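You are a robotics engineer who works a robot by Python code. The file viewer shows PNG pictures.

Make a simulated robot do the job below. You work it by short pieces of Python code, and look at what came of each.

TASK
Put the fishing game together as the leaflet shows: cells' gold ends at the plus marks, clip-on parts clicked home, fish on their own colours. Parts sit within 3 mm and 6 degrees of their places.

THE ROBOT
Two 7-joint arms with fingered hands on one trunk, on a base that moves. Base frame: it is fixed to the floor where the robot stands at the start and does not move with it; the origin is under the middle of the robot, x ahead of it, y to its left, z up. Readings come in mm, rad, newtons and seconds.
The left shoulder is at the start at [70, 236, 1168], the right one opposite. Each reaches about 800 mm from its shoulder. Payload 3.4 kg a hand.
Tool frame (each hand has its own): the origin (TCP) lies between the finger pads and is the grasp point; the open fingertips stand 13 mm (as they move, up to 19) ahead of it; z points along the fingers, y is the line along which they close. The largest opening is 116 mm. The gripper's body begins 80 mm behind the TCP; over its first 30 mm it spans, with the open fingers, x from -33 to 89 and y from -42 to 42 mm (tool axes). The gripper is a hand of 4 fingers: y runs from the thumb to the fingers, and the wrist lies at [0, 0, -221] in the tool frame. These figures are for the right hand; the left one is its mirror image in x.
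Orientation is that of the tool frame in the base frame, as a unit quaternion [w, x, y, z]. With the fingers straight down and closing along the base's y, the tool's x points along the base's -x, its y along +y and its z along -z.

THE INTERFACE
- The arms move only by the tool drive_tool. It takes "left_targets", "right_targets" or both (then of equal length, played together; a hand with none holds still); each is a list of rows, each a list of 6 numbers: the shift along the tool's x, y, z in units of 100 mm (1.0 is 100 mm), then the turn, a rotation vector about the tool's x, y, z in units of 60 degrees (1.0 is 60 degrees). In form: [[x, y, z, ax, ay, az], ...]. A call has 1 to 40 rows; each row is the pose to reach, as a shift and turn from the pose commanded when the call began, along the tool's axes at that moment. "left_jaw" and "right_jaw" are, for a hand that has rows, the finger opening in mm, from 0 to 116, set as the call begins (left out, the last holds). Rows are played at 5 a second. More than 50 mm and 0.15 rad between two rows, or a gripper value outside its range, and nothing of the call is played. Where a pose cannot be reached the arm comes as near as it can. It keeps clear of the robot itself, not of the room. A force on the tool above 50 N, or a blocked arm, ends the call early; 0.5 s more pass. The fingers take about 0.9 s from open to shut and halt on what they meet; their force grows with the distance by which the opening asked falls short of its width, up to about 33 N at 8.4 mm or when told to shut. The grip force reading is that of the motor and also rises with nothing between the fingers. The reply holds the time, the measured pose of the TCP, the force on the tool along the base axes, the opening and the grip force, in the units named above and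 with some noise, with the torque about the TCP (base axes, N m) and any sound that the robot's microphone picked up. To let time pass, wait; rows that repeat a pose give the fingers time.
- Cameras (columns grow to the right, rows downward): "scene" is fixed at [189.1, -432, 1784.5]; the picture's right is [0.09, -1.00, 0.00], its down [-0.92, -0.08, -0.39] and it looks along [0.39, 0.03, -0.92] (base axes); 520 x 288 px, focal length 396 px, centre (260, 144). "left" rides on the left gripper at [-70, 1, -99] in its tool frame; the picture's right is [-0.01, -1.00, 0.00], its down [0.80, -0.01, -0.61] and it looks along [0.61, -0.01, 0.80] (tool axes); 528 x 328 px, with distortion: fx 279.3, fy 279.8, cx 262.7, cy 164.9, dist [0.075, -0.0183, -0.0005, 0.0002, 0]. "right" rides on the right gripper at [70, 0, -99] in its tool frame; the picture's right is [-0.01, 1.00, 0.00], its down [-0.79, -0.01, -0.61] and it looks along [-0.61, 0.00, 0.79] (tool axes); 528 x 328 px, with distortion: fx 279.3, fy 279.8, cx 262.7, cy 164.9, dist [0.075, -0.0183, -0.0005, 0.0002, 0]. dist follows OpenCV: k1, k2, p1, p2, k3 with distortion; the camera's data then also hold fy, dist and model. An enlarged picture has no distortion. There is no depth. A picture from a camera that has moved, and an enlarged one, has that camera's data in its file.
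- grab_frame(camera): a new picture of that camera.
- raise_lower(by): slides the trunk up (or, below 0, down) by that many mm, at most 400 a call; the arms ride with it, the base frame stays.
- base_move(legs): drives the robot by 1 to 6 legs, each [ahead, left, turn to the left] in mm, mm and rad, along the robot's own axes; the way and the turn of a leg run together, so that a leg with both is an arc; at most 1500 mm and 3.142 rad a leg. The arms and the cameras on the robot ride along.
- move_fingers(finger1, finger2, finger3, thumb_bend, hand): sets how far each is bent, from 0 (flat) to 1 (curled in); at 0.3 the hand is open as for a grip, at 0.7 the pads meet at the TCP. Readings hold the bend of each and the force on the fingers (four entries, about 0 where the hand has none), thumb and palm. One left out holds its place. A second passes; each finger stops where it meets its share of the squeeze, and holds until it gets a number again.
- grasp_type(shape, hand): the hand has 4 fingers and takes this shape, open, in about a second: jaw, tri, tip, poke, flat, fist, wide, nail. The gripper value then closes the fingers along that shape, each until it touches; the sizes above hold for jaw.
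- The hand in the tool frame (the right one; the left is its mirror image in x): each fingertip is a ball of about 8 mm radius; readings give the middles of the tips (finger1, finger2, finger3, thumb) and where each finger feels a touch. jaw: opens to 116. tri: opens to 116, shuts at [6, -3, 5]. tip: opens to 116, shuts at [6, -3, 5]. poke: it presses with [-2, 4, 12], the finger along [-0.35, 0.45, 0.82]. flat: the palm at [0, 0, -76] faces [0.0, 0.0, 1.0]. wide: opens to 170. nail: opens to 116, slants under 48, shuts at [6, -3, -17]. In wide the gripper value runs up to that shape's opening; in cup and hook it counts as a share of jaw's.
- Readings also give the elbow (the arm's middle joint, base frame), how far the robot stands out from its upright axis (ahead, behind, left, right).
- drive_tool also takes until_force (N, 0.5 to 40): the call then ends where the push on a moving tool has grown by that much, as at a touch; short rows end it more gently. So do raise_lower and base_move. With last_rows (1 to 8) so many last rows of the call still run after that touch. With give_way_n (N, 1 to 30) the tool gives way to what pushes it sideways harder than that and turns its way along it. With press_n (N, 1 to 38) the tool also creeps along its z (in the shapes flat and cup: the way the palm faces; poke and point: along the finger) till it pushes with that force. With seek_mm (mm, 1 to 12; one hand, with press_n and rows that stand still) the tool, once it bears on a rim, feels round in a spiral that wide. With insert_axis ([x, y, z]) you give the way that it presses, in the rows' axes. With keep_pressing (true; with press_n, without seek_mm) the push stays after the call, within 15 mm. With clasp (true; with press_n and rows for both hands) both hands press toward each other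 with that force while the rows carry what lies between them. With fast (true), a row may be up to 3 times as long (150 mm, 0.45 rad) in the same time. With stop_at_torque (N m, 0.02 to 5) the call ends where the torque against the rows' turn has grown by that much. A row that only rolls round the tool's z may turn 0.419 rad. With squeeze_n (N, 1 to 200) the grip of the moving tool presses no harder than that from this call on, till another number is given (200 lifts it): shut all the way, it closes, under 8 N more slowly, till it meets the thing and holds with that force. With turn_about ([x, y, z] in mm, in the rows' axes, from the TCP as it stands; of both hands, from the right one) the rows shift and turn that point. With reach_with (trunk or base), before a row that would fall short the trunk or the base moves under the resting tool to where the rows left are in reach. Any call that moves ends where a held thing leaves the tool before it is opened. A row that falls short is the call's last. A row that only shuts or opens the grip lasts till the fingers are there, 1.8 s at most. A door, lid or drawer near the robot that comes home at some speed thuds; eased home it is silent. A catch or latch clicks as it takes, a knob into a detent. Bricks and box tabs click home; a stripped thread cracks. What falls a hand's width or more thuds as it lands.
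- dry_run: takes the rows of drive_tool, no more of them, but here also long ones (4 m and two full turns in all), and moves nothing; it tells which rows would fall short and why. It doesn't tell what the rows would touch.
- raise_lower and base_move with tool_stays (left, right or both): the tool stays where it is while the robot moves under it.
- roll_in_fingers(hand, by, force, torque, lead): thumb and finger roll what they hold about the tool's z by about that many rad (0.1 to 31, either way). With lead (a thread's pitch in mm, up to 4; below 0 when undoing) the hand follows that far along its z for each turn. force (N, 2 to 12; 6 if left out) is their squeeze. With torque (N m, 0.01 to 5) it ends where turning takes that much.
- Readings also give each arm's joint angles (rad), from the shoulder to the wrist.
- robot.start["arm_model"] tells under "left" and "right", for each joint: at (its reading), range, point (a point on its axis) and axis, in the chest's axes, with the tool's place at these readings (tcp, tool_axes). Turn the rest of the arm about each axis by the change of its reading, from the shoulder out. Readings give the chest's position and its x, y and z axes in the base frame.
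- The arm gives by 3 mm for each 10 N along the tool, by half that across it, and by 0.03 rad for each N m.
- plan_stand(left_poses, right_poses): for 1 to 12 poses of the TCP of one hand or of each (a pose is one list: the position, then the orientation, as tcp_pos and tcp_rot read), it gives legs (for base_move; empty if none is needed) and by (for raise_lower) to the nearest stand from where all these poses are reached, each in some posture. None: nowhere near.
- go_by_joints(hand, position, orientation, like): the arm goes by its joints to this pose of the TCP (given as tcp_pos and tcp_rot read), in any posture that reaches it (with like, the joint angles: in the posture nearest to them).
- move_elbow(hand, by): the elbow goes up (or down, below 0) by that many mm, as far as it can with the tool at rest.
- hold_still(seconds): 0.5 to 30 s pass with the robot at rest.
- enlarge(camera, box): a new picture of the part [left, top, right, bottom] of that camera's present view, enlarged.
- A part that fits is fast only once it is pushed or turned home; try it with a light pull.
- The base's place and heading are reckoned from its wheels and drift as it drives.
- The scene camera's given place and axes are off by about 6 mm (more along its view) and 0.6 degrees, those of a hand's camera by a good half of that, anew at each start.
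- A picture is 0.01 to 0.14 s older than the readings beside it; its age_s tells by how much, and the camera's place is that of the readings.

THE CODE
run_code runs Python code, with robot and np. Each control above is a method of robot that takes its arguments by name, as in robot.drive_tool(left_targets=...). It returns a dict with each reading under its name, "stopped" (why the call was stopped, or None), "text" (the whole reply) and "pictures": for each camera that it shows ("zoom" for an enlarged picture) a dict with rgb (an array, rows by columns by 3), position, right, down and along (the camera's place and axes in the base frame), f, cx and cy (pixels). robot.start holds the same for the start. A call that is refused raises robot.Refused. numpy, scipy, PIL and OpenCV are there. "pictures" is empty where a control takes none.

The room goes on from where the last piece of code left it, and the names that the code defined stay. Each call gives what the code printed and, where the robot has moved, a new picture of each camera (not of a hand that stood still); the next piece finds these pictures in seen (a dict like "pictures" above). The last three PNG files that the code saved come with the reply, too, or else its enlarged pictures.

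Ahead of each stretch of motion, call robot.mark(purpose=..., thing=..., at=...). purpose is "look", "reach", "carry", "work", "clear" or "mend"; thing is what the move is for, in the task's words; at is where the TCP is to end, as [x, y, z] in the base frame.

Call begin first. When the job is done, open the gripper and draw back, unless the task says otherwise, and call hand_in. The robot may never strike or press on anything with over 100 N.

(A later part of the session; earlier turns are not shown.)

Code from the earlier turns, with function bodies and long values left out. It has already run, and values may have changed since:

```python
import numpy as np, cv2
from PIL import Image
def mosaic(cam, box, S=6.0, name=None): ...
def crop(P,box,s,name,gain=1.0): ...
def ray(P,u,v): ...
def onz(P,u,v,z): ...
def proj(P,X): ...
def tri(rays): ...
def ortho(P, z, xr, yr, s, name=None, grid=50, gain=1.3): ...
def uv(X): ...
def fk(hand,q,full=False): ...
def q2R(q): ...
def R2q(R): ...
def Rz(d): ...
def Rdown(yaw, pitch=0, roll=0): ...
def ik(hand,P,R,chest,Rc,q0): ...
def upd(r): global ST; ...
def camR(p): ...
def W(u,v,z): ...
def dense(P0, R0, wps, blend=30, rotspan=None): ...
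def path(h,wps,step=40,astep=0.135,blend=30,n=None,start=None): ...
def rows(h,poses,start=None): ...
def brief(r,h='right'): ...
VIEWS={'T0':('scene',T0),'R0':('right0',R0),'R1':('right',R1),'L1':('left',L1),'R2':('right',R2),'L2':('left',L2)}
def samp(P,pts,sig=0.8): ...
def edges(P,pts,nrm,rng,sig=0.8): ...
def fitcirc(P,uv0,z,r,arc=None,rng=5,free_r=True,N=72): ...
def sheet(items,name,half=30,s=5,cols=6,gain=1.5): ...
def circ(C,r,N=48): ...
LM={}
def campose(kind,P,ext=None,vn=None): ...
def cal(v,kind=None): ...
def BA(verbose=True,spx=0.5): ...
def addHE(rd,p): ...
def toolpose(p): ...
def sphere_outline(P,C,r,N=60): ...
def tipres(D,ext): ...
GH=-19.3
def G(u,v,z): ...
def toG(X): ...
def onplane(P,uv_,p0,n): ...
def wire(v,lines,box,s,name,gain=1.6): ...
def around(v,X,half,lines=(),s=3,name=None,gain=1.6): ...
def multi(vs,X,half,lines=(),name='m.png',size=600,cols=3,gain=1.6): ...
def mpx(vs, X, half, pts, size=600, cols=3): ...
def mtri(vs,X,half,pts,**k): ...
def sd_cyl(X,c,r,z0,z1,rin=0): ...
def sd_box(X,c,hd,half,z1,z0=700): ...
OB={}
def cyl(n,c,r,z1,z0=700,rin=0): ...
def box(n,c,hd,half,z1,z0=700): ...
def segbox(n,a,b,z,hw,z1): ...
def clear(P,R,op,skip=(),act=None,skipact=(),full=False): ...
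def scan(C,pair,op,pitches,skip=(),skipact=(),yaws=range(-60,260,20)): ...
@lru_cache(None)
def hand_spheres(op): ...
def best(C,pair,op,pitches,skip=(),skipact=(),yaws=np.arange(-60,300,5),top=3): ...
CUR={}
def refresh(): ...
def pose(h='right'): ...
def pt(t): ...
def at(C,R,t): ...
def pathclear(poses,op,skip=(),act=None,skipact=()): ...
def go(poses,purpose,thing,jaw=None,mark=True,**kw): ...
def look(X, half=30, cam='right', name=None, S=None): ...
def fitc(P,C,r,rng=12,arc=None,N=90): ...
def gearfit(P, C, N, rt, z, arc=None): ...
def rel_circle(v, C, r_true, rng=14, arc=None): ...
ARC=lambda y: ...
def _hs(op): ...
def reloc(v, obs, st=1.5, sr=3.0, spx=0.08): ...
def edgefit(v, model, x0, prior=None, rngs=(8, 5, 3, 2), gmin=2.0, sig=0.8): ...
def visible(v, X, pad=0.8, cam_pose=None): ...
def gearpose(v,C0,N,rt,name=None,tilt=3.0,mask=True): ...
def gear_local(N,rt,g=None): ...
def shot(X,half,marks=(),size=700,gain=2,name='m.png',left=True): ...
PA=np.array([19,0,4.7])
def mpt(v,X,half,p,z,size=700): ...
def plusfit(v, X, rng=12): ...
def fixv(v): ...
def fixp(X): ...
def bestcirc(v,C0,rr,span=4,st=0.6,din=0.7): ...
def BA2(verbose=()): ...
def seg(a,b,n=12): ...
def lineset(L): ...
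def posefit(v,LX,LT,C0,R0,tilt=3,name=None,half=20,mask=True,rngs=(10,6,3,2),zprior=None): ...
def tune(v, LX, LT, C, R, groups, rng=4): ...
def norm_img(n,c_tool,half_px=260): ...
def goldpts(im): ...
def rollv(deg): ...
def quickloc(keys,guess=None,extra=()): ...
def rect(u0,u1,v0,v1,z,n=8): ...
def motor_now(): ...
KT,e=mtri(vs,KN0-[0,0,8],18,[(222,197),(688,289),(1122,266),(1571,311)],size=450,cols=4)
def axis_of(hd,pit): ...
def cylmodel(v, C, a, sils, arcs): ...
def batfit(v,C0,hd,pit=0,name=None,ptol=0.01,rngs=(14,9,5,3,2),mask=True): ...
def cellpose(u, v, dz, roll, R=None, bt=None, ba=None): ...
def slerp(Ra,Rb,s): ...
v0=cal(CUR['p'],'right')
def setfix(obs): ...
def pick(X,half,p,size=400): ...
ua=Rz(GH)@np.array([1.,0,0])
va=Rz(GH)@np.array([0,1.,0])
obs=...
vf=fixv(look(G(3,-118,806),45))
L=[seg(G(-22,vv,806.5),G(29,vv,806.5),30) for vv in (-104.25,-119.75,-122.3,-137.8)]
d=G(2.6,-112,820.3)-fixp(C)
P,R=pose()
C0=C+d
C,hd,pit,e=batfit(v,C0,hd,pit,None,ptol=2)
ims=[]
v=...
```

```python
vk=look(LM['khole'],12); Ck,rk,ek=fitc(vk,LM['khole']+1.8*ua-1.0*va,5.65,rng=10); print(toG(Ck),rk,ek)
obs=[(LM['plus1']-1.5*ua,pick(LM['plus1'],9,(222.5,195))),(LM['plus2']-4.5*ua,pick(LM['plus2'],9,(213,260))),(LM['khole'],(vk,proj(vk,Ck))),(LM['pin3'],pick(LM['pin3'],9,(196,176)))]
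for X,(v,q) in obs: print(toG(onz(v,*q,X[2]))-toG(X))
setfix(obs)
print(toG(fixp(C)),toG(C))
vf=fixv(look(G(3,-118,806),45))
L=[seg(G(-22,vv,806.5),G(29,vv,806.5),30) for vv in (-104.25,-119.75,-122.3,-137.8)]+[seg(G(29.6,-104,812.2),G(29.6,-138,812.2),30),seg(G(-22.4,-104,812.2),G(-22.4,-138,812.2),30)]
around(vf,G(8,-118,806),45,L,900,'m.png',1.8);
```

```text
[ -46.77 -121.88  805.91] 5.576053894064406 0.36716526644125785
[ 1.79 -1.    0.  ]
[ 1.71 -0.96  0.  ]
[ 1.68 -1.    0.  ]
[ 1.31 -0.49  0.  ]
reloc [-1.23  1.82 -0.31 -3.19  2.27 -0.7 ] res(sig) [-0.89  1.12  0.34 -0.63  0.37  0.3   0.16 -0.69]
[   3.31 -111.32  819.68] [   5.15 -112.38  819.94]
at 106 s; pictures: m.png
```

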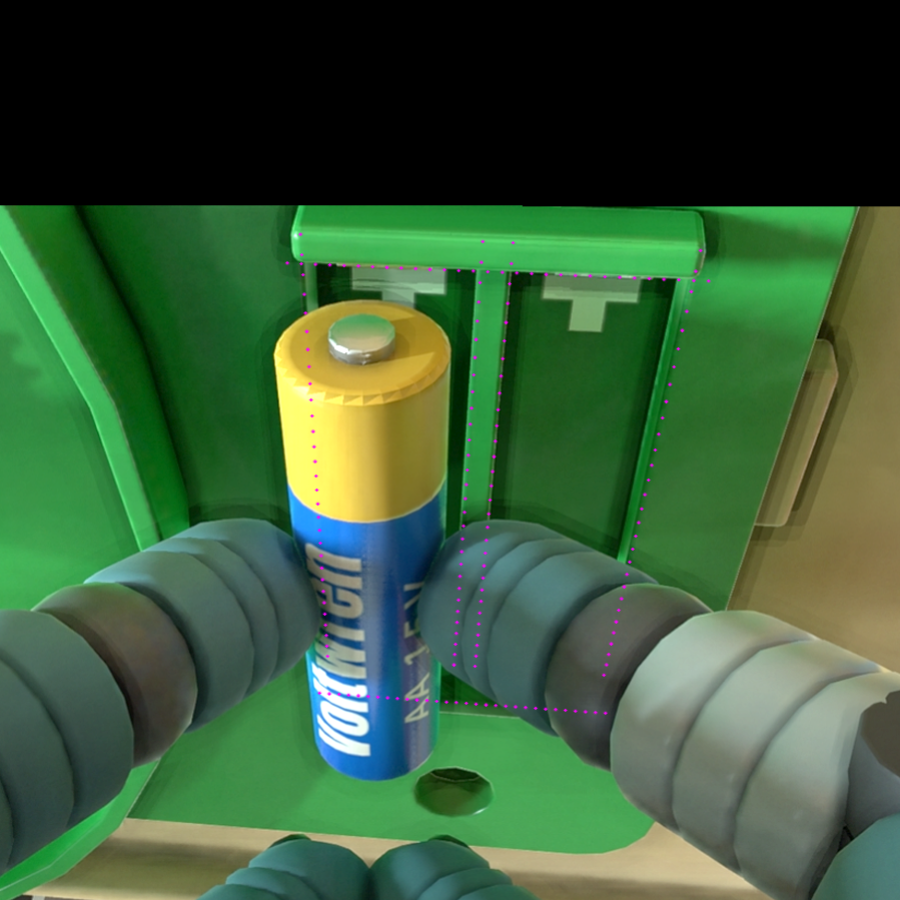

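```python
P,R=pose()
d=G(2.7,-112,813.0)-fixp(C); R2=Rz(-0.5)@R
t_=R.T@(C-P)
ps=[at(C+d*np.array([1,1,0.15]),R2,t_),at(C+d*np.array([1,1,0.6]),R2,t_),at(C+d,R2,t_)]
r=go(ps,'carry','cell',until_force=4)
P,R=pose(); C0=P+R@t_
v=look(C0,40,name='R40')
C,hd,pit,e=batfit(v,C0,hd,pit,None,ptol=2)
print(toG(C),hd,pit,e,R.T@(C-P))
vk=look(LM['khole'],12); Ck,rk,ek=fitc(vk,LM['khole']+1.8*ua-1.0*va,5.65,rng=10); print(toG(Ck)-toG(LM['khole']),rk,ek)
vf=fixv(look(G(3,-118,806),45))
around(vf,G(8,-118,806),45,L,900,'m.png',1.8);
```

```text
t 107.0 stop None P [ 451.9  -570.78  827.41] yaw/pitch/roll [162.59  19.31  -6.58] F [-0.8, -0.3, 0.0] w 2.5 gf 2.9
  q [1.304, 1.381, -1.71, 1.997, -1.504, 1.445, -1.004] el [230.9, -673.5, 1144.8] tips [[18.5, 13.2, 5.3], [-19.5, 8.1, 4.5], [-18.8, -5.9, 3.2], [18.2, -12.3, 5.6]] ff [3.8, 0.1, 0.0, 0.0, 3.6, 0.0]
  >> right_touch: [[18.7, 6.9, 6.2], -, -, [18.6, -6.1, 6.8]]
  >> right joints allow a turn about the tool's z of: [4.014, -1.92]
  err [ 0.85 -0.14  0.25] [0.1  0.06 0.53]
[   5.41 -112.72  813.49] -18.77262783128156 0.24501724797106111 0.33521661126071534 [20.76  0.97  7.41]
[ 2.76 -0.55  0.  ] 5.484920065189741 0.4056446101524321
at 107 s; pictures: scene, right, m.png
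```

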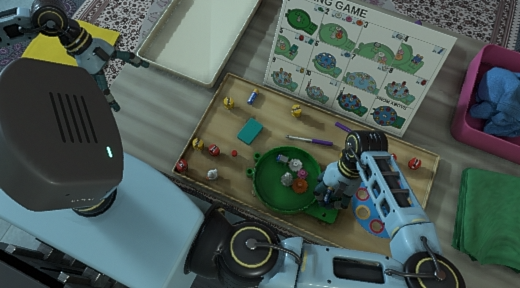

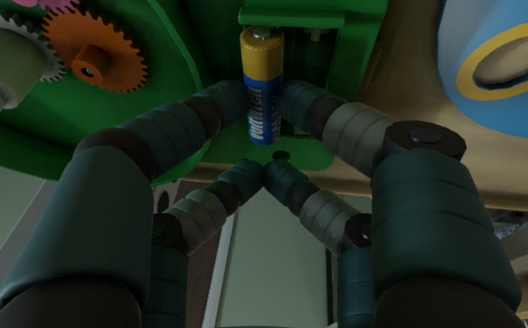

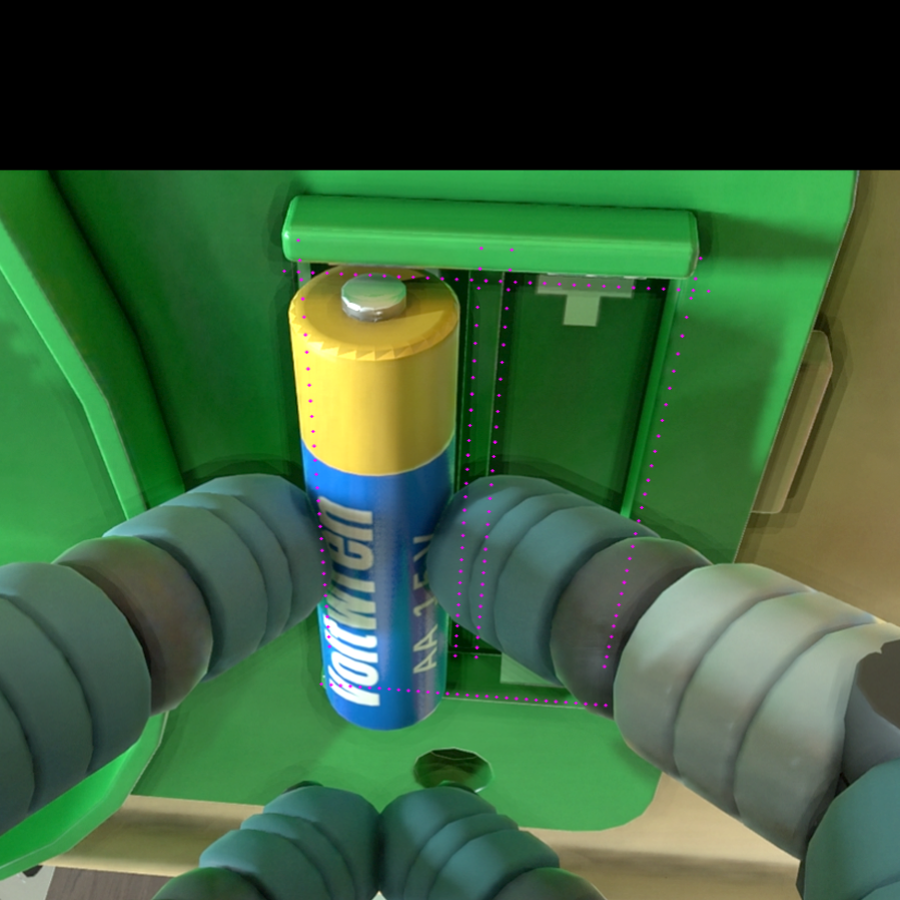

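```python
P,R=pose()
r=go([(P,R),(P,R),(P+[0,0,4],R),(P+[0,0,9],R)],'work','cell',jaw=15)
P,R=pose()
vk=look(LM['khole'],12); Ck,rk,ek=fitc(vk,LM['khole']+2.2*ua-0.8*va,5.65,rng=10); off=Ck-LM['khole']; print(toG(Ck)-toG(LM['khole']),rk,ek)
C0=G(2.7,-112,806.3)+off
v=look(C0,40,name='R41')
C,hd,pit,e=batfit(v,C0,-19.3,0,'m.png',ptol=4)
print(toG(C-off),hd,pit,e)
```

```text
t 109.1 stop None P [ 451.39 -569.67  835.36] yaw/pitch/roll [162.38  19.3   -6.46] F [-0.2, -0.3, -0.9] w 16.3 gf 0.2
  q [1.316, 1.391, -1.698, 2.009, -1.496, 1.466, -0.998] el [230.3, -674.1, 1145.9] tips [[19.1, 15.8, 5.2], [-18.5, 16.0, 4.3], [-19.1, -15.9, 5.5], [17.3, -16.2, 4.5]] ff [0.1, 0.0, 0.0, 0.0, 0.0, 0.0]
  >> right joints allow a turn about the tool's z of: [4.014, -1.92]
  err [-0.51  1.12 -1.05] [-0.12  0.02 -0.17]
[1.55 1.24 0.  ] 5.544821143787109 0.4259946892214594
[   7.71 -112.4   812.46] -20.27685116272039 4.7653773162319375 0.28960790099247197
at 109 s; pictures: scene, right, m.png
```

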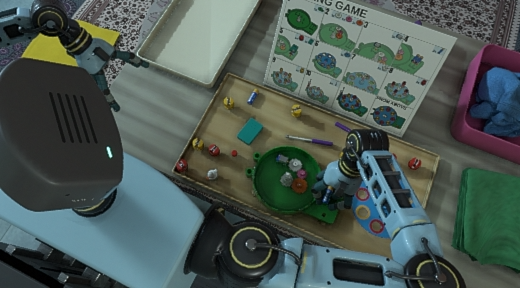

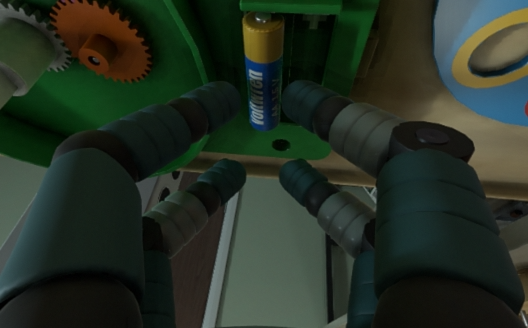

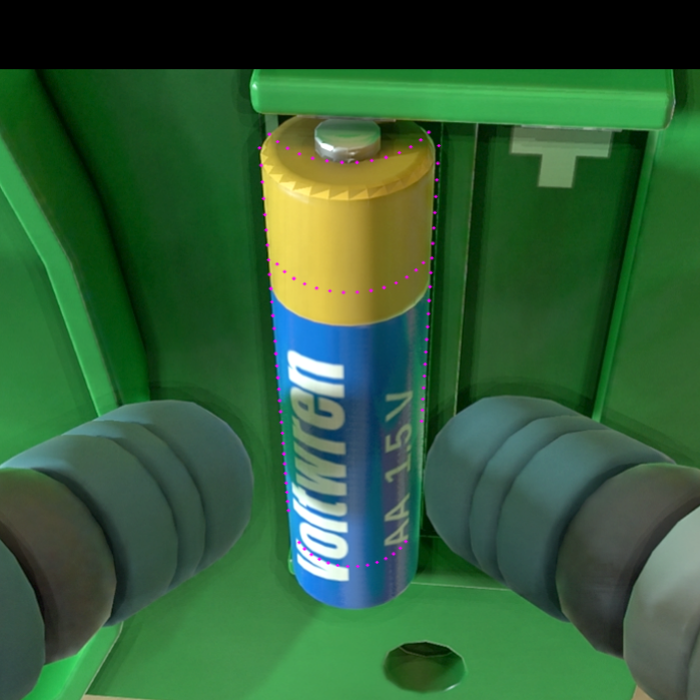

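```python
res=[]
for dz in (2,4,6,8):
    C,hd,pit,e=batfit(v,G(2.7,-112,806.3+dz)+off,-19.3,0,None,ptol=4)
    print(dz,toG(C-off),hd,pit,e); res.append((e,C,hd,pit))
e,C,hd,pit=res[2]
C,hd,pit,e=batfit(v,C,hd,pit,'m.png',ptol=4)
vl=look(G(2.7,-112,810),45,'left'); around(vl,G(2.7,-112,810),45,[],700,'l.png',2);
```

```text
2 [   6.56 -112.48  812.89] -19.55411883932553 1.1036056192621968 0.2508169742645979
4 [   3.41 -112.52  813.14] -19.35625590221773 -0.3037770651664437 0.2788256962516712
6 [   3.5  -112.53  813.23] -19.314540543694786 -0.3085954682751044 0.26772560924347244
8 [   3.49 -112.53  813.22] -19.312847036370357 -0.3152781705718047 0.27712739299216926
at 109 s; pictures: m.png, l.png
```

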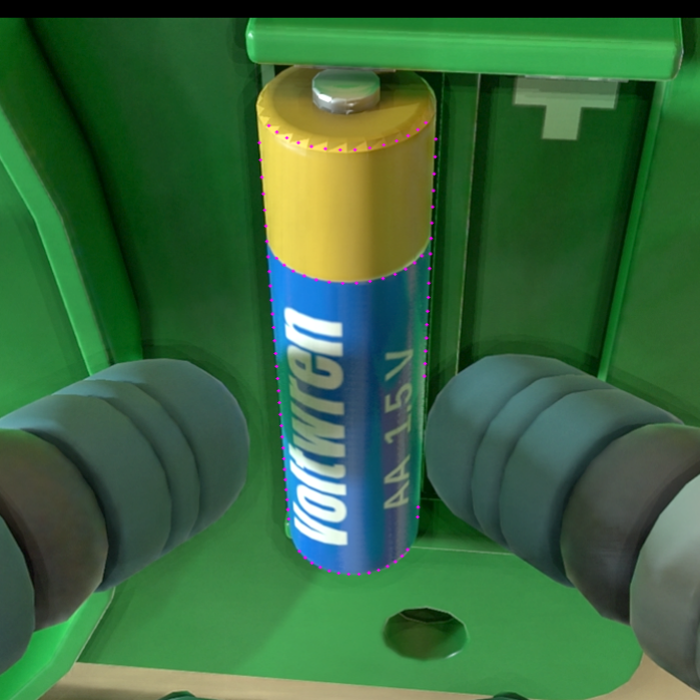

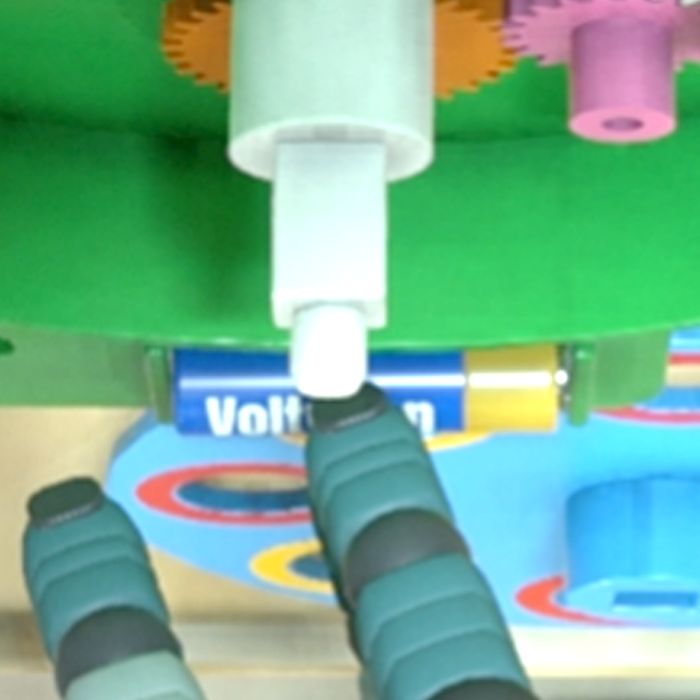

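```python
P,R=pose()
Rp=Rdown(160.7,19,-2)
top=np.array([C[0],C[1],0])
for z in (830,817,814): print(z,clear(*at(top-off+[0,0,z],Rp,PA),0,full=True))
ps=[at(top+[0,0,829],slerp(R,Rp,0.6),PA),at(top+[0,0,830],Rp,PA)]
r=go(ps,'work','cell',jaw=0,squeeze_n=25)
tips=np.array(r['right_fingertips']); print(tips)
P,R=pose(); print(toG(pt(PA)-off))
ps=[at(top+[0,0,z],Rp,PA) for z in np.arange(827,809.9,-2.1)]
r=go(ps,'work','cell',until_force=18)
print(toG(pt(PA)-off))
```

```text
830 [(13.1, 'wall', 'At'), (13.9, 'divider', 'At'), (14.5, 'deck', 'At'), (21.6, 'ew2', 'Bt')]
817 [(0.9, 'divider', 'At'), (1.5, 'deck', 'At'), (5.3, 'wall', 'At'), (9.9, 'ew2', 'Bt')]
814 [(-1.6, 'divider', 'At'), (-1.5, 'deck', 'At'), (3.6, 'wall', 'At'), (7.7, 'ew2', 'Bt')]
t 110.0 stop None P [ 453.4  -570.22  842.16] yaw/pitch/roll [160.76  19.04  -2.04] F [-1.2, -0.6, 0.8] w 0.0 gf 3.1
  q [1.33, 1.368, -1.691, 2.04, -1.545, 1.515, -0.911] el [239.3, -675.9, 1148.1] tips [[18.7, 5.3, 5.3], [-18.6, 7.3, 5.3], [-18.9, -6.1, 4.5], [18.4, -6.8, 5.0]] ff [0.0, 0.0, 0.1, 0.0, 0.1, 0.0]
  >> right joints allow a turn about the tool's z of: [3.84, -2.094]
  err [ 0.73 -1.01  1.54] [0.05 0.02 0.04]
[[ 18.7   5.3   5.3]
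 [-18.6   7.3   5.3]
 [-18.9  -6.1   4.5]
 [ 18.4  -6.8   5. ]]
[   4.4  -113.2   831.53]
t 112.6 stop stopped in row 9 (right hand): the force on the tool changed by as much as was asked; the commanded pose now lies on the row's line, as far along as the tool got P [ 452.45 -569.34  828.31] yaw/pitch/roll [160.44  18.55  -1.84] F [0.0, -0.6, 3.8] w 0.0 gf 4.5
  q [1.3, 1.358, -1.7, 2.032, -1.573, 1.477, -0.906] el [237.9, -676.4, 1140.1] tips [[18.7, 5.3, 5.3], [-18.5, 6.7, 4.6], [-18.9, -4.8, 4.4], [18.1, -6.2, 4.1]] ff [0.0, 0.0, 0.0, 0.1, 0.0, 0.0]
  >> right joints allow a turn about the tool's z of: [3.84, -2.094]
  >> heard: snap
  >> stopped in row 9 (right hand): the force on the tool changed by as much as was asked; the commanded pose now lies on the row's line, as far along as the tool got
  err [-0.22 -0.13  7.48] [-0.3  -0.38 -0.21]
[   3.31 -112.8   817.81]
at 113 s; pictures: scene, right
```

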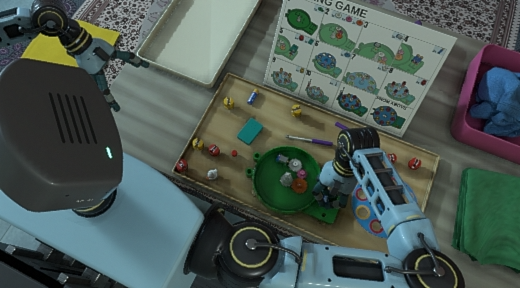

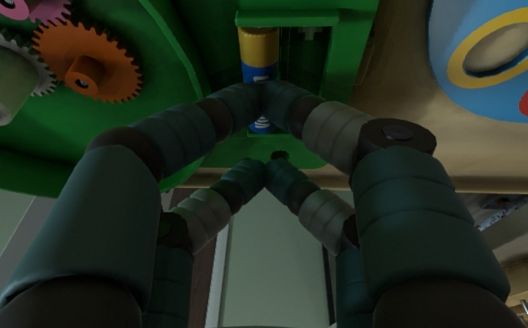

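```python
vk=look(LM['khole'],12); Ck,rk,ek=fitc(vk,LM['khole']+off,5.65,rng=10); off=Ck-LM['khole']; print(toG(Ck)-toG(LM['khole']),rk,ek)
v=look(G(2.7,-112,806.3)+off,40,name='R42')
C,hd,pit,e=batfit(v,G(2.7,-112,806.3)+off,-19.3,0,'m.png',ptol=4); print(toG(C-off),hd,pit,e)
def capsule(n,a,b,r):
    a=np.array(a,float); b=np.array(b,float)
    def f(X):
        t=np.clip((X-a)@(b-a)/((b-a)@(b-a)),0,1); return np.linalg.norm(X-a-t[:,None]*(b-a),axis=1)-r
    OB[n]=f
capsule('cellA',G(-18,-112,806.3),G(24,-112,806.3),7.05)
CB=np.array([743.7,-355.1,793.25]); print(toG(CB))
Rb=Rdown(160.9,20)
for z in (3.3,25):
    print(clear(*at(CB+[0,0,z],Rb,PA),30,skip=('batB',),full=True))
P,R=pose()
w1=at(pt(PA)+[5,5,50],R,PA); w2=at(G(110,40,885),Rb,PA); w3=at(CB+[-8,-5,62],Rb,PA); w4=at(CB+[0,0,28],Rb,PA)
ps=path('right',[w1,w2,w3,w4],step=40)
print(len(ps),pathclear(ps[1:],30))
print(robot.dry_run(right_targets=rows('right',ps+[at(CB+[0,0,3],Rb,PA)]))['text'])
```

```text
[1.43 0.6  0.  ] 5.512283025757639 0.4465250985895224
[   6.62 -112.08  810.28] -19.4644175517196 2.6203389808522592 0.4202975184924792
[192.41 186.84 793.25]
[(1.0, 'floor', 'At'), (1.6, 'leaflet', 'cam'), (8.5, 'yf1', 'Bf'), (24.1, 'cover', 'Bt')]
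[(12.0, 'yf1', 'Bt'), (12.4, 'leaflet', 'cam'), (22.7, 'floor', 'At'), (33.8, 'cover', 'Bt')]
12 (13.3, 'yf1', 'Bt')
every row is in reach
right fingertips at the last pose, as now bent (base frame): [[741.0, -358.0, 795.0], [707.0, -348.0, 808.0], [711.0, -336.0, 808.0], [745.0, -347.0, 796.0]]
at 113 s; pictures: scene, m.png
```

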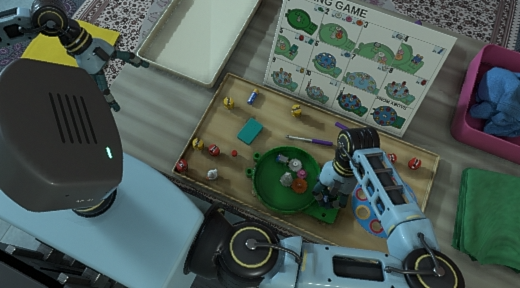

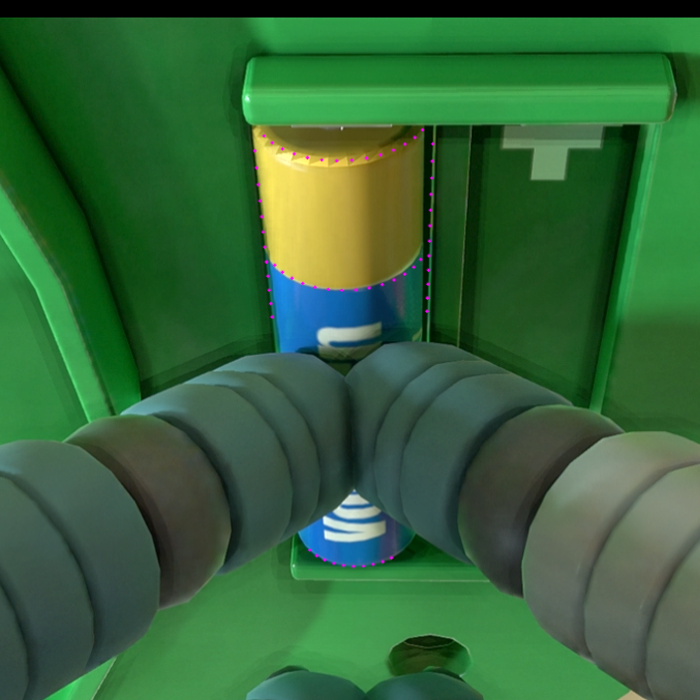

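```python
S,tag=hand_spheres(30); Pq,Rq=at(CB+[0,0,3.3],Rb,PA); X=S[:,:3]@Rq.T+Pq
for x,s,t in zip(X,S,tag):
    if t=='cam': print(toG(x),s[3])
p=robot.grab_frame(camera='scene')['pictures']['scene']; vs=cal(p,'scene')
for q,z in (((530/2,166/2),786),((530/2,166/2),800),((803/2,272/2),786),((803/2,272/2),800)):
    print(toG(onz(vs,*q,z)))
o,d=ray(vs,568/2,0); print([toG(o+d*t) for t in (800,850,900,950,1000)])
for pit_ in (8,12,15,20): print(pit_,clear(*at(CB+[0,0,3.3],Rdown(160.9,pit_),PA),30,skip=('batB',),full=True))
```

```text
[251.6  195.04 883.22] 15.0
[257.76 195.06 900.14] 15.0
[251.65 179.04 883.22] 15.0
[257.81 179.06 900.14] 15.0
[265.69 195.09 878.09] 15.0
[271.85 195.11 895.01] 15.0
[265.75 179.09 878.09] 15.0
[271.91 179.11 895.01] 15.0
[282.61 195.15 871.94] 15.0
[288.76 195.17 888.85] 15.0
[282.66 179.15 871.94] 15.0
[288.82 179.17 888.85] 15.0
[250.95 176.12 786.  ]
[243.06 172.74 800.  ]
[ 252.48 -237.63  786.  ]
[ 244.57 -235.22  800.  ]
[array([ 198.35,  118.05, 1201.22]), array([ 230.35,  129.52, 1164.55]), array([ 262.35,  141.  , 1127.89]), array([ 294.35,  152.47, 1091.22]), array([ 326.35,  163.95, 1054.56])]
8 [(1.3, 'floor', 'At'), (2.2, 'yf1', 'Bf'), (21.0, 'cover', 'Bt'), (25.4, 'leaflet', 'cam')]
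12 [(1.2, 'floor', 'At'), (4.2, 'yf1', 'Bf'), (17.3, 'leaflet', 'cam'), (21.7, 'cover', 'Bt')]
15 [(1.1, 'floor', 'At'), (6.0, 'yf1', 'Bf'), (11.3, 'leaflet', 'cam'), (22.5, 'cover', 'Bt')]
20 [(1.0, 'floor', 'At'), (1.6, 'leaflet', 'cam'), (8.5, 'yf1', 'Bf'), (24.1, 'cover', 'Bt')]
at 113 s; pictures: none, as the robot has not moved
```

```python
Rb=Rdown(160.9,14)
P,R=pose()
w1=at(pt(PA)+[5,5,50],R,PA); w2=at(G(110,40,885),Rb,PA); w3=at(CB+[-8,-5,62],Rb,PA); w4=at(CB+[0,0,26],Rb,PA)
ps=path('right',[w1,w2,w3,w4],step=40)
print(len(ps),pathclear(ps[1:],28), clear(*ps[0],10))
r=go(ps,'reach','cell',jaw=27)
v=look(CB,42,name='R43')
C,hd,pit,e=batfit(v,CB,-19.1,0,'m.png',ptol=0.01,rngs=(24,14,9,5,3,2)); print(C,hd,pit,e)
```

```text
12 (11.1, 'yf1', 'Bt') (13.7, 'wall', 'At')
t 116.2 stop None P [ 725.55 -347.41  826.11] yaw/pitch/roll [160.85  14.62  -0.15] F [0.2, 0.0, -0.2] w 25.1 gf 0.0
  q [1.337, 0.086, -1.616, 0.932, -1.531, 1.546, -0.738] el [504.7, -488.3, 1105.8] tips [[19.1, 22.1, 5.1], [-18.9, 21.7, 4.4], [-18.9, -20.2, 4.8], [17.7, -21.9, 4.6]] ff [0.1, 0.1, 0.0, 0.0, 0.0, 0.2]
  >> right joints allow a turn about the tool's z of: [3.665, -2.094]
  err [-1.8   2.03 -2.29] [ 0.34  0.54 -0.09]
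[ 741.84 -355.25  793.75] -20.88907886958752 0.21894604577027402 0.45577366883611914
at 116 s; pictures: scene, right, m.png
```

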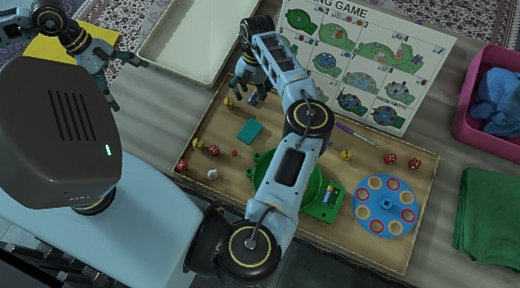

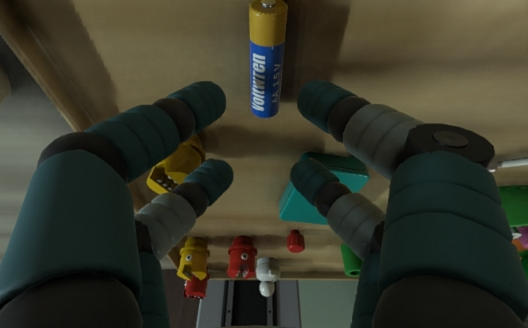

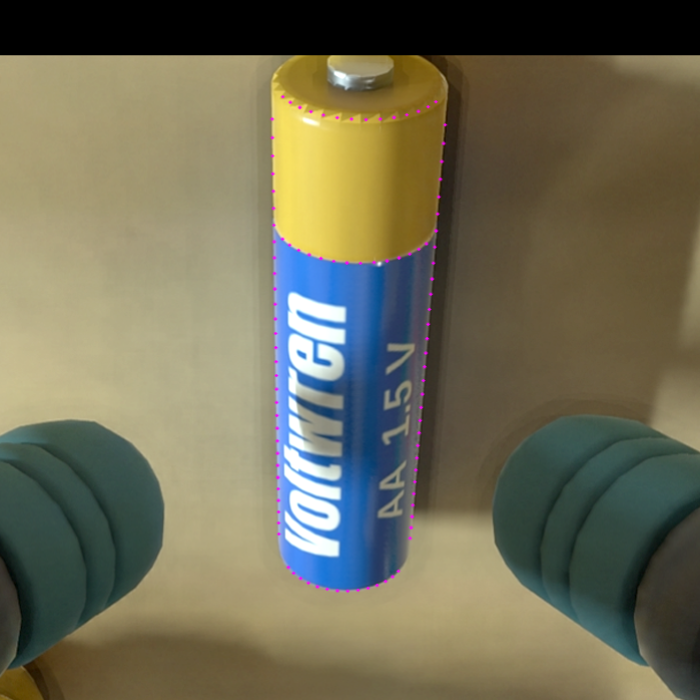

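```python
C,hd,pit,e=batfit(v,C,hd+0.8,0,None,ptol=0.01,rngs=(4,3,2)); print(C,hd,pit,e)
CV=np.array([632.6,-357.4,795.])
v1=look(CV,50,name='R44'); v2=look(KT-[0,0,8],18,name='R45')
p=mosaic('scene',[305,175,350,230],6); VIEWS['T2']=('scene',p)
a=around(v1,CV,48,[],700,None,1.8); b=around(v2,KT-[0,0,8],18,[],700,None,1.8)
Image.fromarray(np.hstack([a,b])).save('m.png')
Image.fromarray(cv2.resize(p['rgb'],None,fx=2,fy=2,interpolation=cv2.INTER_CUBIC)).save('s.png')
vl=look(CV,50,'left',name='L11'); around(vl,CV,48,[],700,'l.png',2);
```

```text
[ 741.91 -355.28  793.84] -20.859027535017745 0.22511313566645175 0.4638009409856558
at 116 s; pictures: m.png, s.png, l.png
```

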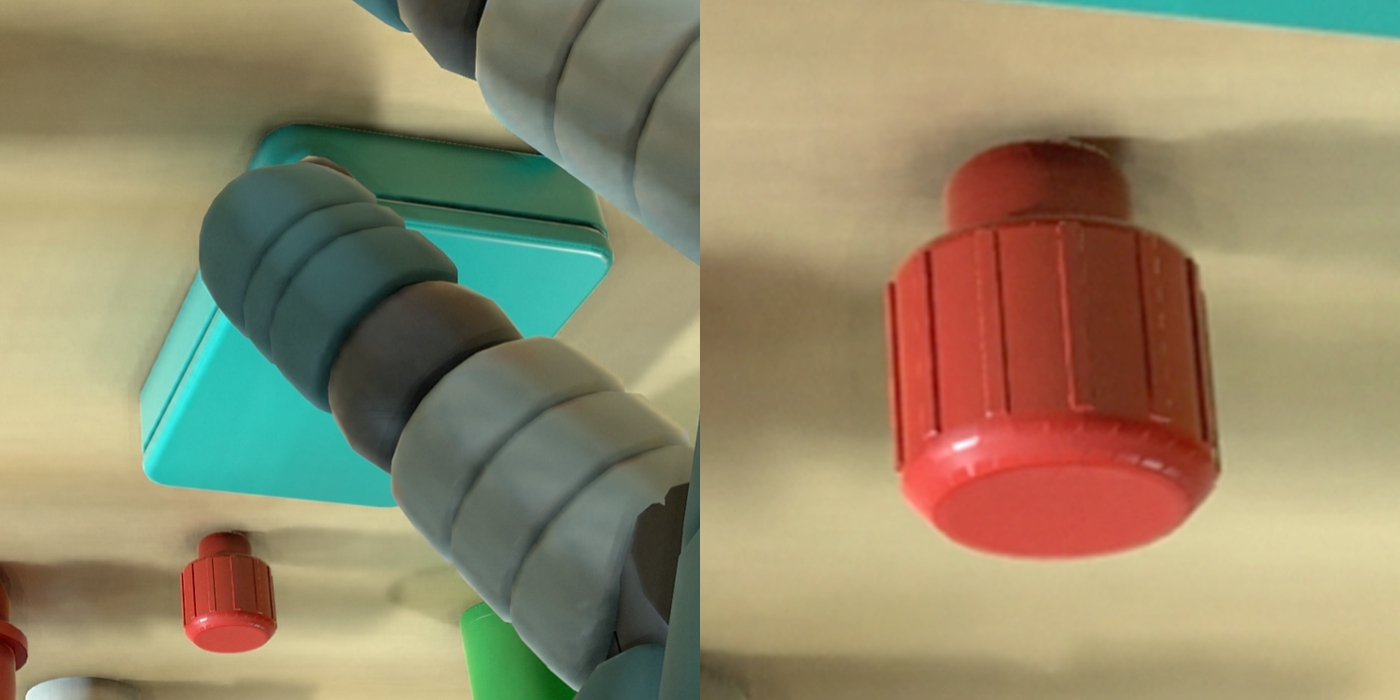

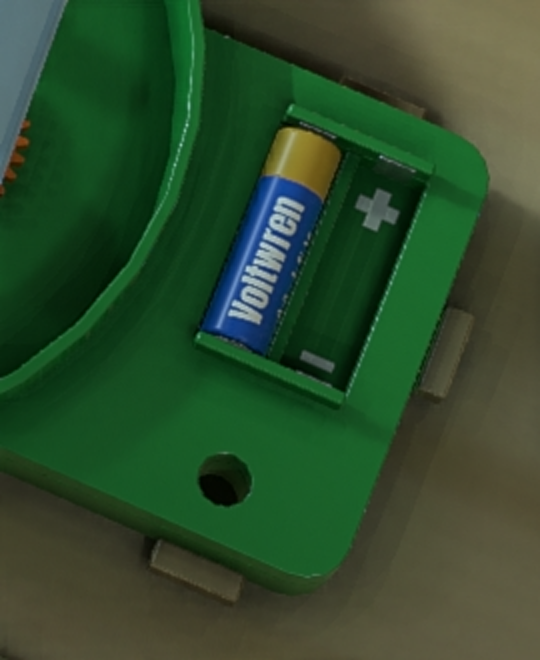

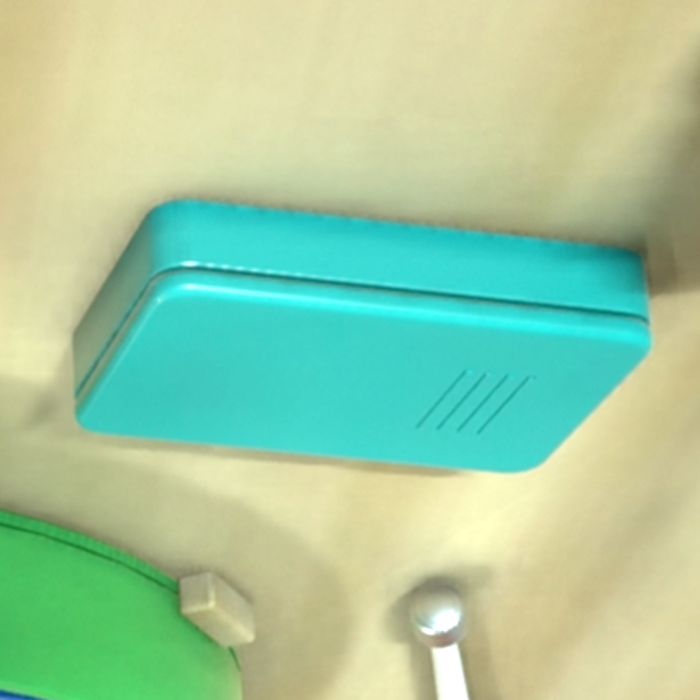

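```python
Rb=Rdown(hd+180,14)
P,R=pose()
tg=C+[0,0,3.2]
ps=path('right',[at(tg+[0,0,9],Rb,PA),at(tg,Rb,PA)],step=8,blend=5)
r=go(ps,'reach','cell',until_force=5)
v=look(C,40,name='R46')
C,hd,pit,e=batfit(v,C,hd,0,'m.png',ptol=0.01); print(C,hd,pit,e)
print(Rz(hd).T@(pt(PA)-C))
```

```text
t 117.7 stop None P [ 726.11 -350.03  806.99] yaw/pitch/roll [159.25  14.36  -0.19] F [0.4, 0.2, -0.6] w 25.1 gf 0.0
  q [1.306, 0.082, -1.628, 0.908, -1.545, 1.508, -0.735] el [503.8, -487.1, 1095.3] tips [[19.1, 22.1, 5.1], [-18.9, 21.7, 4.4], [-18.9, -20.2, 4.8], [17.7, -21.9, 4.6]] ff [0.0, 0.0, 0.0, 0.0, 0.1, 0.1]
  >> right joints allow a turn about the tool's z of: [3.665, -2.269]
  err [ 0.36 -0.91  0.79] [0.3  0.27 0.06]
[ 742.97 -355.7   793.16] -21.01713268858284 0.14932129295577803 0.4566119184313723
[-0.53 -0.66  4.57]
at 118 s; pictures: scene, right, m.png
```

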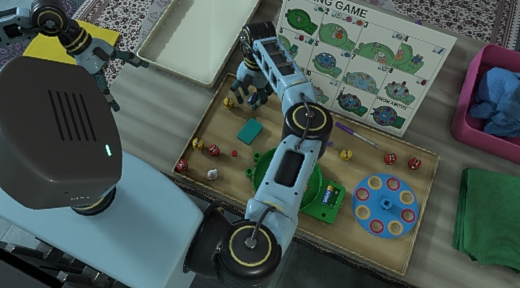

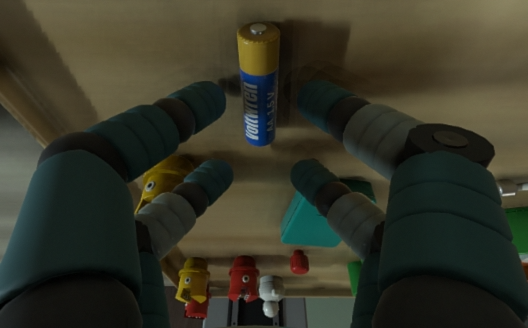

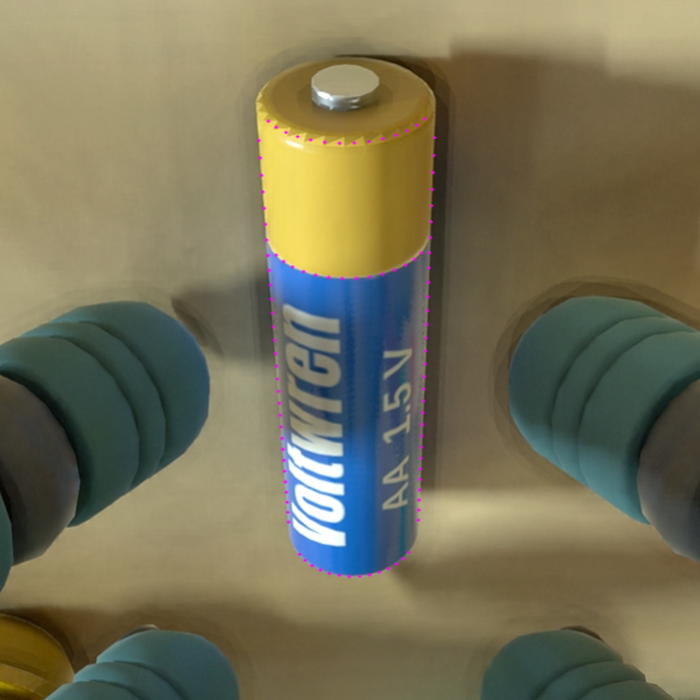

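```python
P,R=pose()
d=Rz(hd)@np.array([0.3,0.4,-1.6])
r=go([(P+d,R)]*6,'reach','cell',jaw=0,squeeze_n=6)
v=look(C,40)
C,hd,pit,e=batfit(v,C,hd,0,None,ptol=0.01); print(C,hd,pit,e); print(Rz(hd).T@(pt(PA)-C))
P,R=pose(); bat_t=R.T@(C-P)
ff=r['right_finger forces']
if min(ff[0],ff[4])>2:
    r=go([(P+[0,0,3],R),(P+[0,0,8],R),(P+[0,0,12],R)],'carry','cell')
    P,R=pose(); v=look(P+R@bat_t,40,name='R47')
    C,hd,pit,e=batfit(v,P+R@bat_t,hd,0,'m.png',ptol=3); print(C,hd,pit,e); print(Rz(hd).T@(pt(PA)-C))
```

```text
t 119.3 stop None P [ 727.84 -349.16  805.02] yaw/pitch/roll [159.33  14.32  -0.08] F [-0.3, 0.1, 0.1] w 7.2 gf 6.0
  q [1.302, 0.072, -1.628, 0.888, -1.545, 1.506, -0.744] el [506.2, -483.5, 1095.6] tips [[19.0, 13.1, 3.3], [-18.8, 5.9, 4.6], [-18.8, -6.1, 3.3], [17.9, -10.6, 4.0]] ff [5.5, 0.0, 0.0, 0.0, 5.4, 0.1]
  >> right_touch: [[19.3, 6.4, 6.3], -, -, [19.4, -5.6, 5.9]]
  >> right joints allow a turn about the tool's z of: [3.665, -2.269]
  err [ 1.31  0.61 -0.37] [-0.12 -0.    0.11]
[ 742.79 -355.55  792.71] -20.711427473134634 0.011982228258100533 0.4648448566052332
[1.01 0.71 3.06]
t 120.3 stop None P [ 727.66 -349.7   816.17] yaw/pitch/roll [159.38  14.34  -0.22] F [0.0, 0.9, 0.5] w 7.1 gf 5.5
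  q [1.321, 0.087, -1.621, 0.92, -1.538, 1.524, -0.726] el [506.5, -488.3, 1101.9] tips [[19.0, 13.1, 3.3], [-18.8, 5.9, 4.6], [-18.8, -6.1, 3.3], [17.9, -10.6, 4.0]] ff [5.5, 0.1, 0.1, 0.0, 5.3, 0.0]
  >> right_touch: [[19.1, 6.7, 6.3], -, -, [18.3, -5.4, 5.0]]
  >> right joints allow a turn about the tool's z of: [3.665, -2.269]
  err [-0.18 -0.54 -0.85] [ 0.14 -0.02  0.02]
[ 742.75 -356.03  803.79] -20.90414542943842 0.18686981203022474 0.3007055452007928
[0.89 0.63 3.12]
at 120 s; pictures: scene, right, m.png
```

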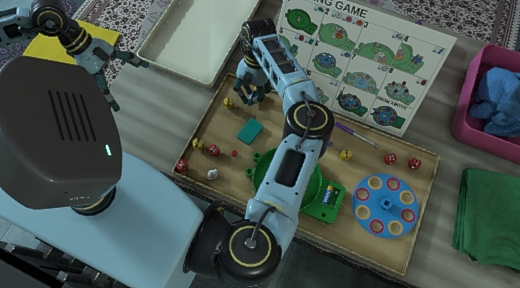

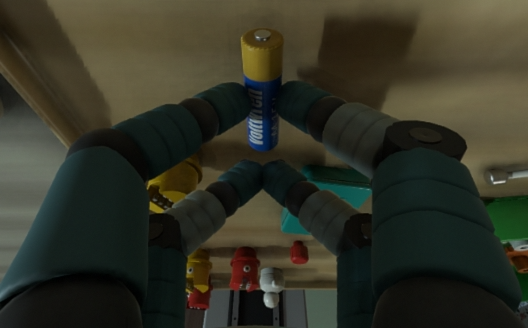

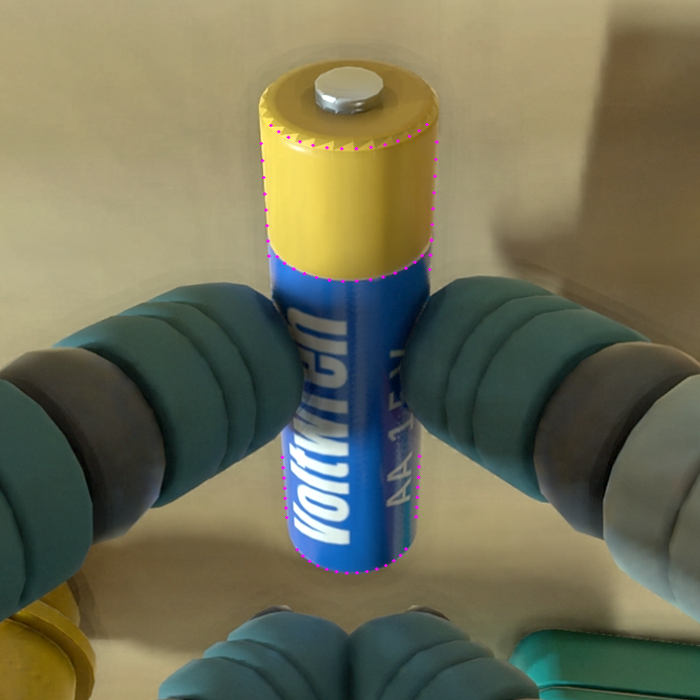

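```python
OB.pop('batB',None)
P,R=pose()
bat_t=R.T@(C-P); bat_a=R.T@axis_of(hd,pit); print(bat_t,bat_a)
for roll in (0,6,10,14):
  for dz in (7,9,11):
    Pp,Rp=cellpose(3.0,-130.05,dz,roll)
    print(roll,dz,clear(Pp,Rp,(8,0),full=True)[:2],clear(Pp,Rp,15,full=True)[:3])
```

```text
[18.9   0.64  7.94] [ 0.97  0.   -0.25]
0 7 [(-3.7, 'cellA', 'At'), (1.3, 'deck', 'At')] [(-6.1, 'cellA', 'At'), (1.3, 'deck', 'At'), (3.7, 'divider', 'At')]
0 9 [(-2.6, 'cellA', 'At'), (3.3, 'deck', 'At')] [(-4.2, 'cellA', 'At'), (3.3, 'deck', 'At'), (5.5, 'divider', 'At')]
0 11 [(-1.0, 'cellA', 'At'), (5.3, 'deck', 'At')] [(-2.2, 'cellA', 'At'), (5.3, 'deck', 'At'), (7.3, 'divider', 'At')]
6 7 [(-3.2, 'cellA', 'At'), (-0.0, 'deck', 'At')] [(-4.3, 'cellA', 'At'), (-0.4, 'deck', 'At'), (5.0, 'divider', 'At')]
6 9 [(-1.7, 'cellA', 'At'), (2.0, 'deck', 'At')] [(-2.3, 'cellA', 'At'), (1.6, 'deck', 'At'), (6.9, 'divider', 'At')]
6 11 [(0.1, 'cellA', 'At'), (4.0, 'deck', 'At')] [(-0.3, 'cellA', 'At'), (3.6, 'deck', 'At'), (8.7, 'divider', 'At')]
10 7 [(-2.6, 'cellA', 'At'), (-0.9, 'deck', 'At')] [(-3.0, 'cellA', 'At'), (-1.5, 'deck', 'At'), (5.9, 'divider', 'At')]
10 9 [(-0.9, 'cellA', 'At'), (1.1, 'deck', 'At')] [(-1.0, 'cellA', 'At'), (0.5, 'deck', 'At'), (7.7, 'divider', 'At')]
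10 11 [(1.0, 'cellA', 'At'), (3.1, 'deck', 'At')] [(1.0, 'cellA', 'At'), (2.5, 'deck', 'At'), (9.6, 'divider', 'At')]
14 7 [(-1.8, 'cellA', 'At'), (-1.7, 'deck', 'At')] [(-2.5, 'deck', 'At'), (-1.7, 'cellA', 'At'), (6.7, 'divider', 'At')]
14 9 [(0.0, 'cellA', 'At'), (0.3, 'deck', 'At')] [(-0.5, 'deck', 'At'), (0.3, 'cellA', 'At'), (8.6, 'divider', 'At')]
14 11 [(1.9, 'cellA', 'At'), (2.3, 'deck', 'At')] [(1.5, 'deck', 'At'), (2.3, 'cellA', 'At'), (10.5, 'divider', 'At')]
at 120 s; pictures: none, as the robot has not moved
```

```python
P,R=pose()
Ph,Rh=cellpose(3.0+2.0,-130.05,19,12)
w1=at(C+[-6,-3,48],slerp(R,Rh,0.05),bat_t)
w2=at(G(100,20,868),slerp(R,Rh,0.5),bat_t)
w3=at(G(12,-120,856),slerp(R,Rh,0.97),bat_t)
ps=path('right',[w1,w2,w3,(Ph,Rh)],step=34,astep=0.12)
def cellclear(ps):
    o=[]
    for p_,r_ in ps:
        c_=p_+r_@bat_t; a_=r_@bat_a; X=c_+np.linspace(-25,25,11)[:,None]*a_
        o.append(min((round(float(f(X).min()-7.05),1),k) for k,f in OB.items()))
    return o
print(len(ps),pathclear(ps,(8,0)),cellclear(ps))
r=go(ps,'carry','cell')
P,R=pose(); C0=P+R@bat_t; a=R@bat_a
v=look(C0,40,name='R48')
C,hd,pit,e=batfit(v,C0,np.degrees(np.arctan2(a[1],a[0])),np.degrees(np.arcsin(a[2])),None,ptol=2)
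print(toG(C),hd,pit,e,R.T@(C-P))
L=[seg(G(-22,vv,806.5),G(29,vv,806.5),30) for vv in (-104.25,-119.75,-122.3,-137.8)]+[seg(G(29.6,-104,812.2),G(29.6,-138,812.2),30),seg(G(-22.4,-104,812.2),G(-22.4,-138,812.2),30),circ(LM['khole'],5.65)]
vb=look(G(-5,-121,806),55); around(vb,G(-5,-121,806),55,L,900,'m.png',1.8);
```

```text
14 (9.2, 'cellA', 'At') [(23.3, 'rim1'), (50.7, 'cover'), (50.9, 'cover'), (50.1, 'yf3'), (40.1, 'yf3'), (45.4, 'wall'), (44.1, 'wall'), (43.5, 'wall'), (41.1, 'wall'), (38.7, 'wall'), (36.3, 'wall'), (31.1, 'cellA'), (15.3, 'ew1'), (6.1, 'ew1')]
t 124.6 stop None P [ 446.35 -588.25  838.11] yaw/pitch/roll [163.87  13.97 -12.04] F [0.0, -0.1, -0.8] w 7.0 gf 5.6
  q [1.183, 1.52, -1.564, 2.023, -1.459, 1.368, -1.155] el [198.0, -670.8, 1155.9] tips [[19.0, 13.1, 3.3], [-18.8, 5.9, 4.6], [-18.8, -6.1, 3.3], [17.9, -10.6, 4.0]] ff [5.1, 0.1, 0.1, 0.0, 4.9, 0.0]
  >> right_touch: [[19.2, 7.1, 6.0], -, -, [19.7, -6.1, 5.5]]
  >> right joints allow a turn about the tool's z of: [4.014, -1.745]
  err [0.33 0.51 0.53] [-0.37 -0.09 -0.05]
[   6.24 -129.59  826.24] -19.34965429018701 0.975329424748926 0.2828999830989324 [19.83  0.61  7.33]
at 125 s; pictures: scene, right, m.png
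```

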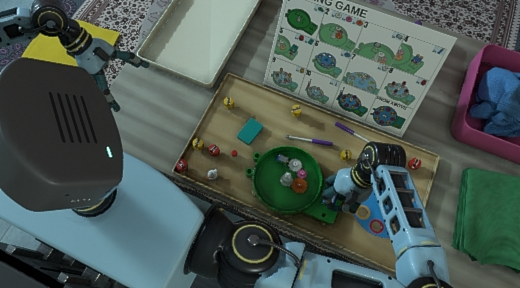

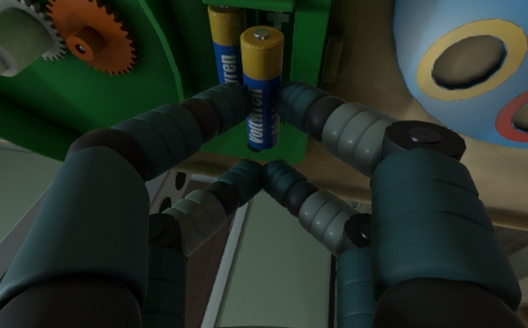

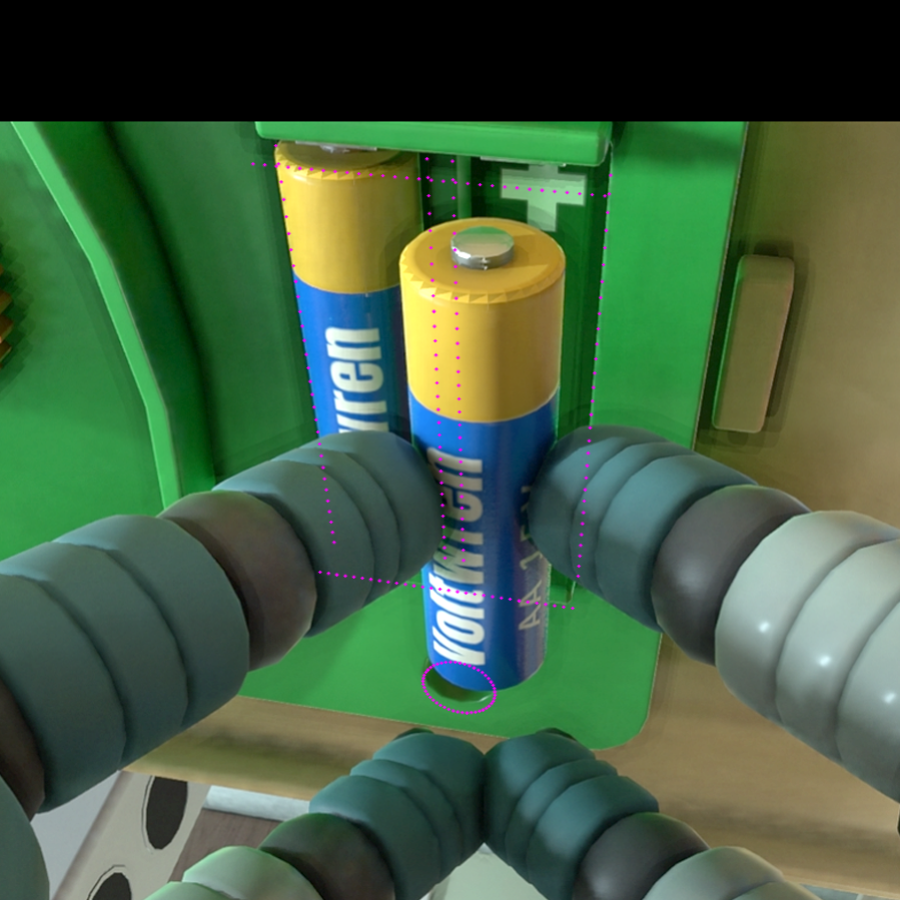

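```python
ims=[]
for k in ['plus2','khole','pin3']:
    vv=look(LM[k],9); ims.append(around(vv,LM[k],9,[circ(LM[k],1.1 if k!='khole' else 5.65,12)],400,None,1.8))
Image.fromarray(np.hstack(ims)).save('m.png')
```

```text
at 125 s; pictures: m.png
```

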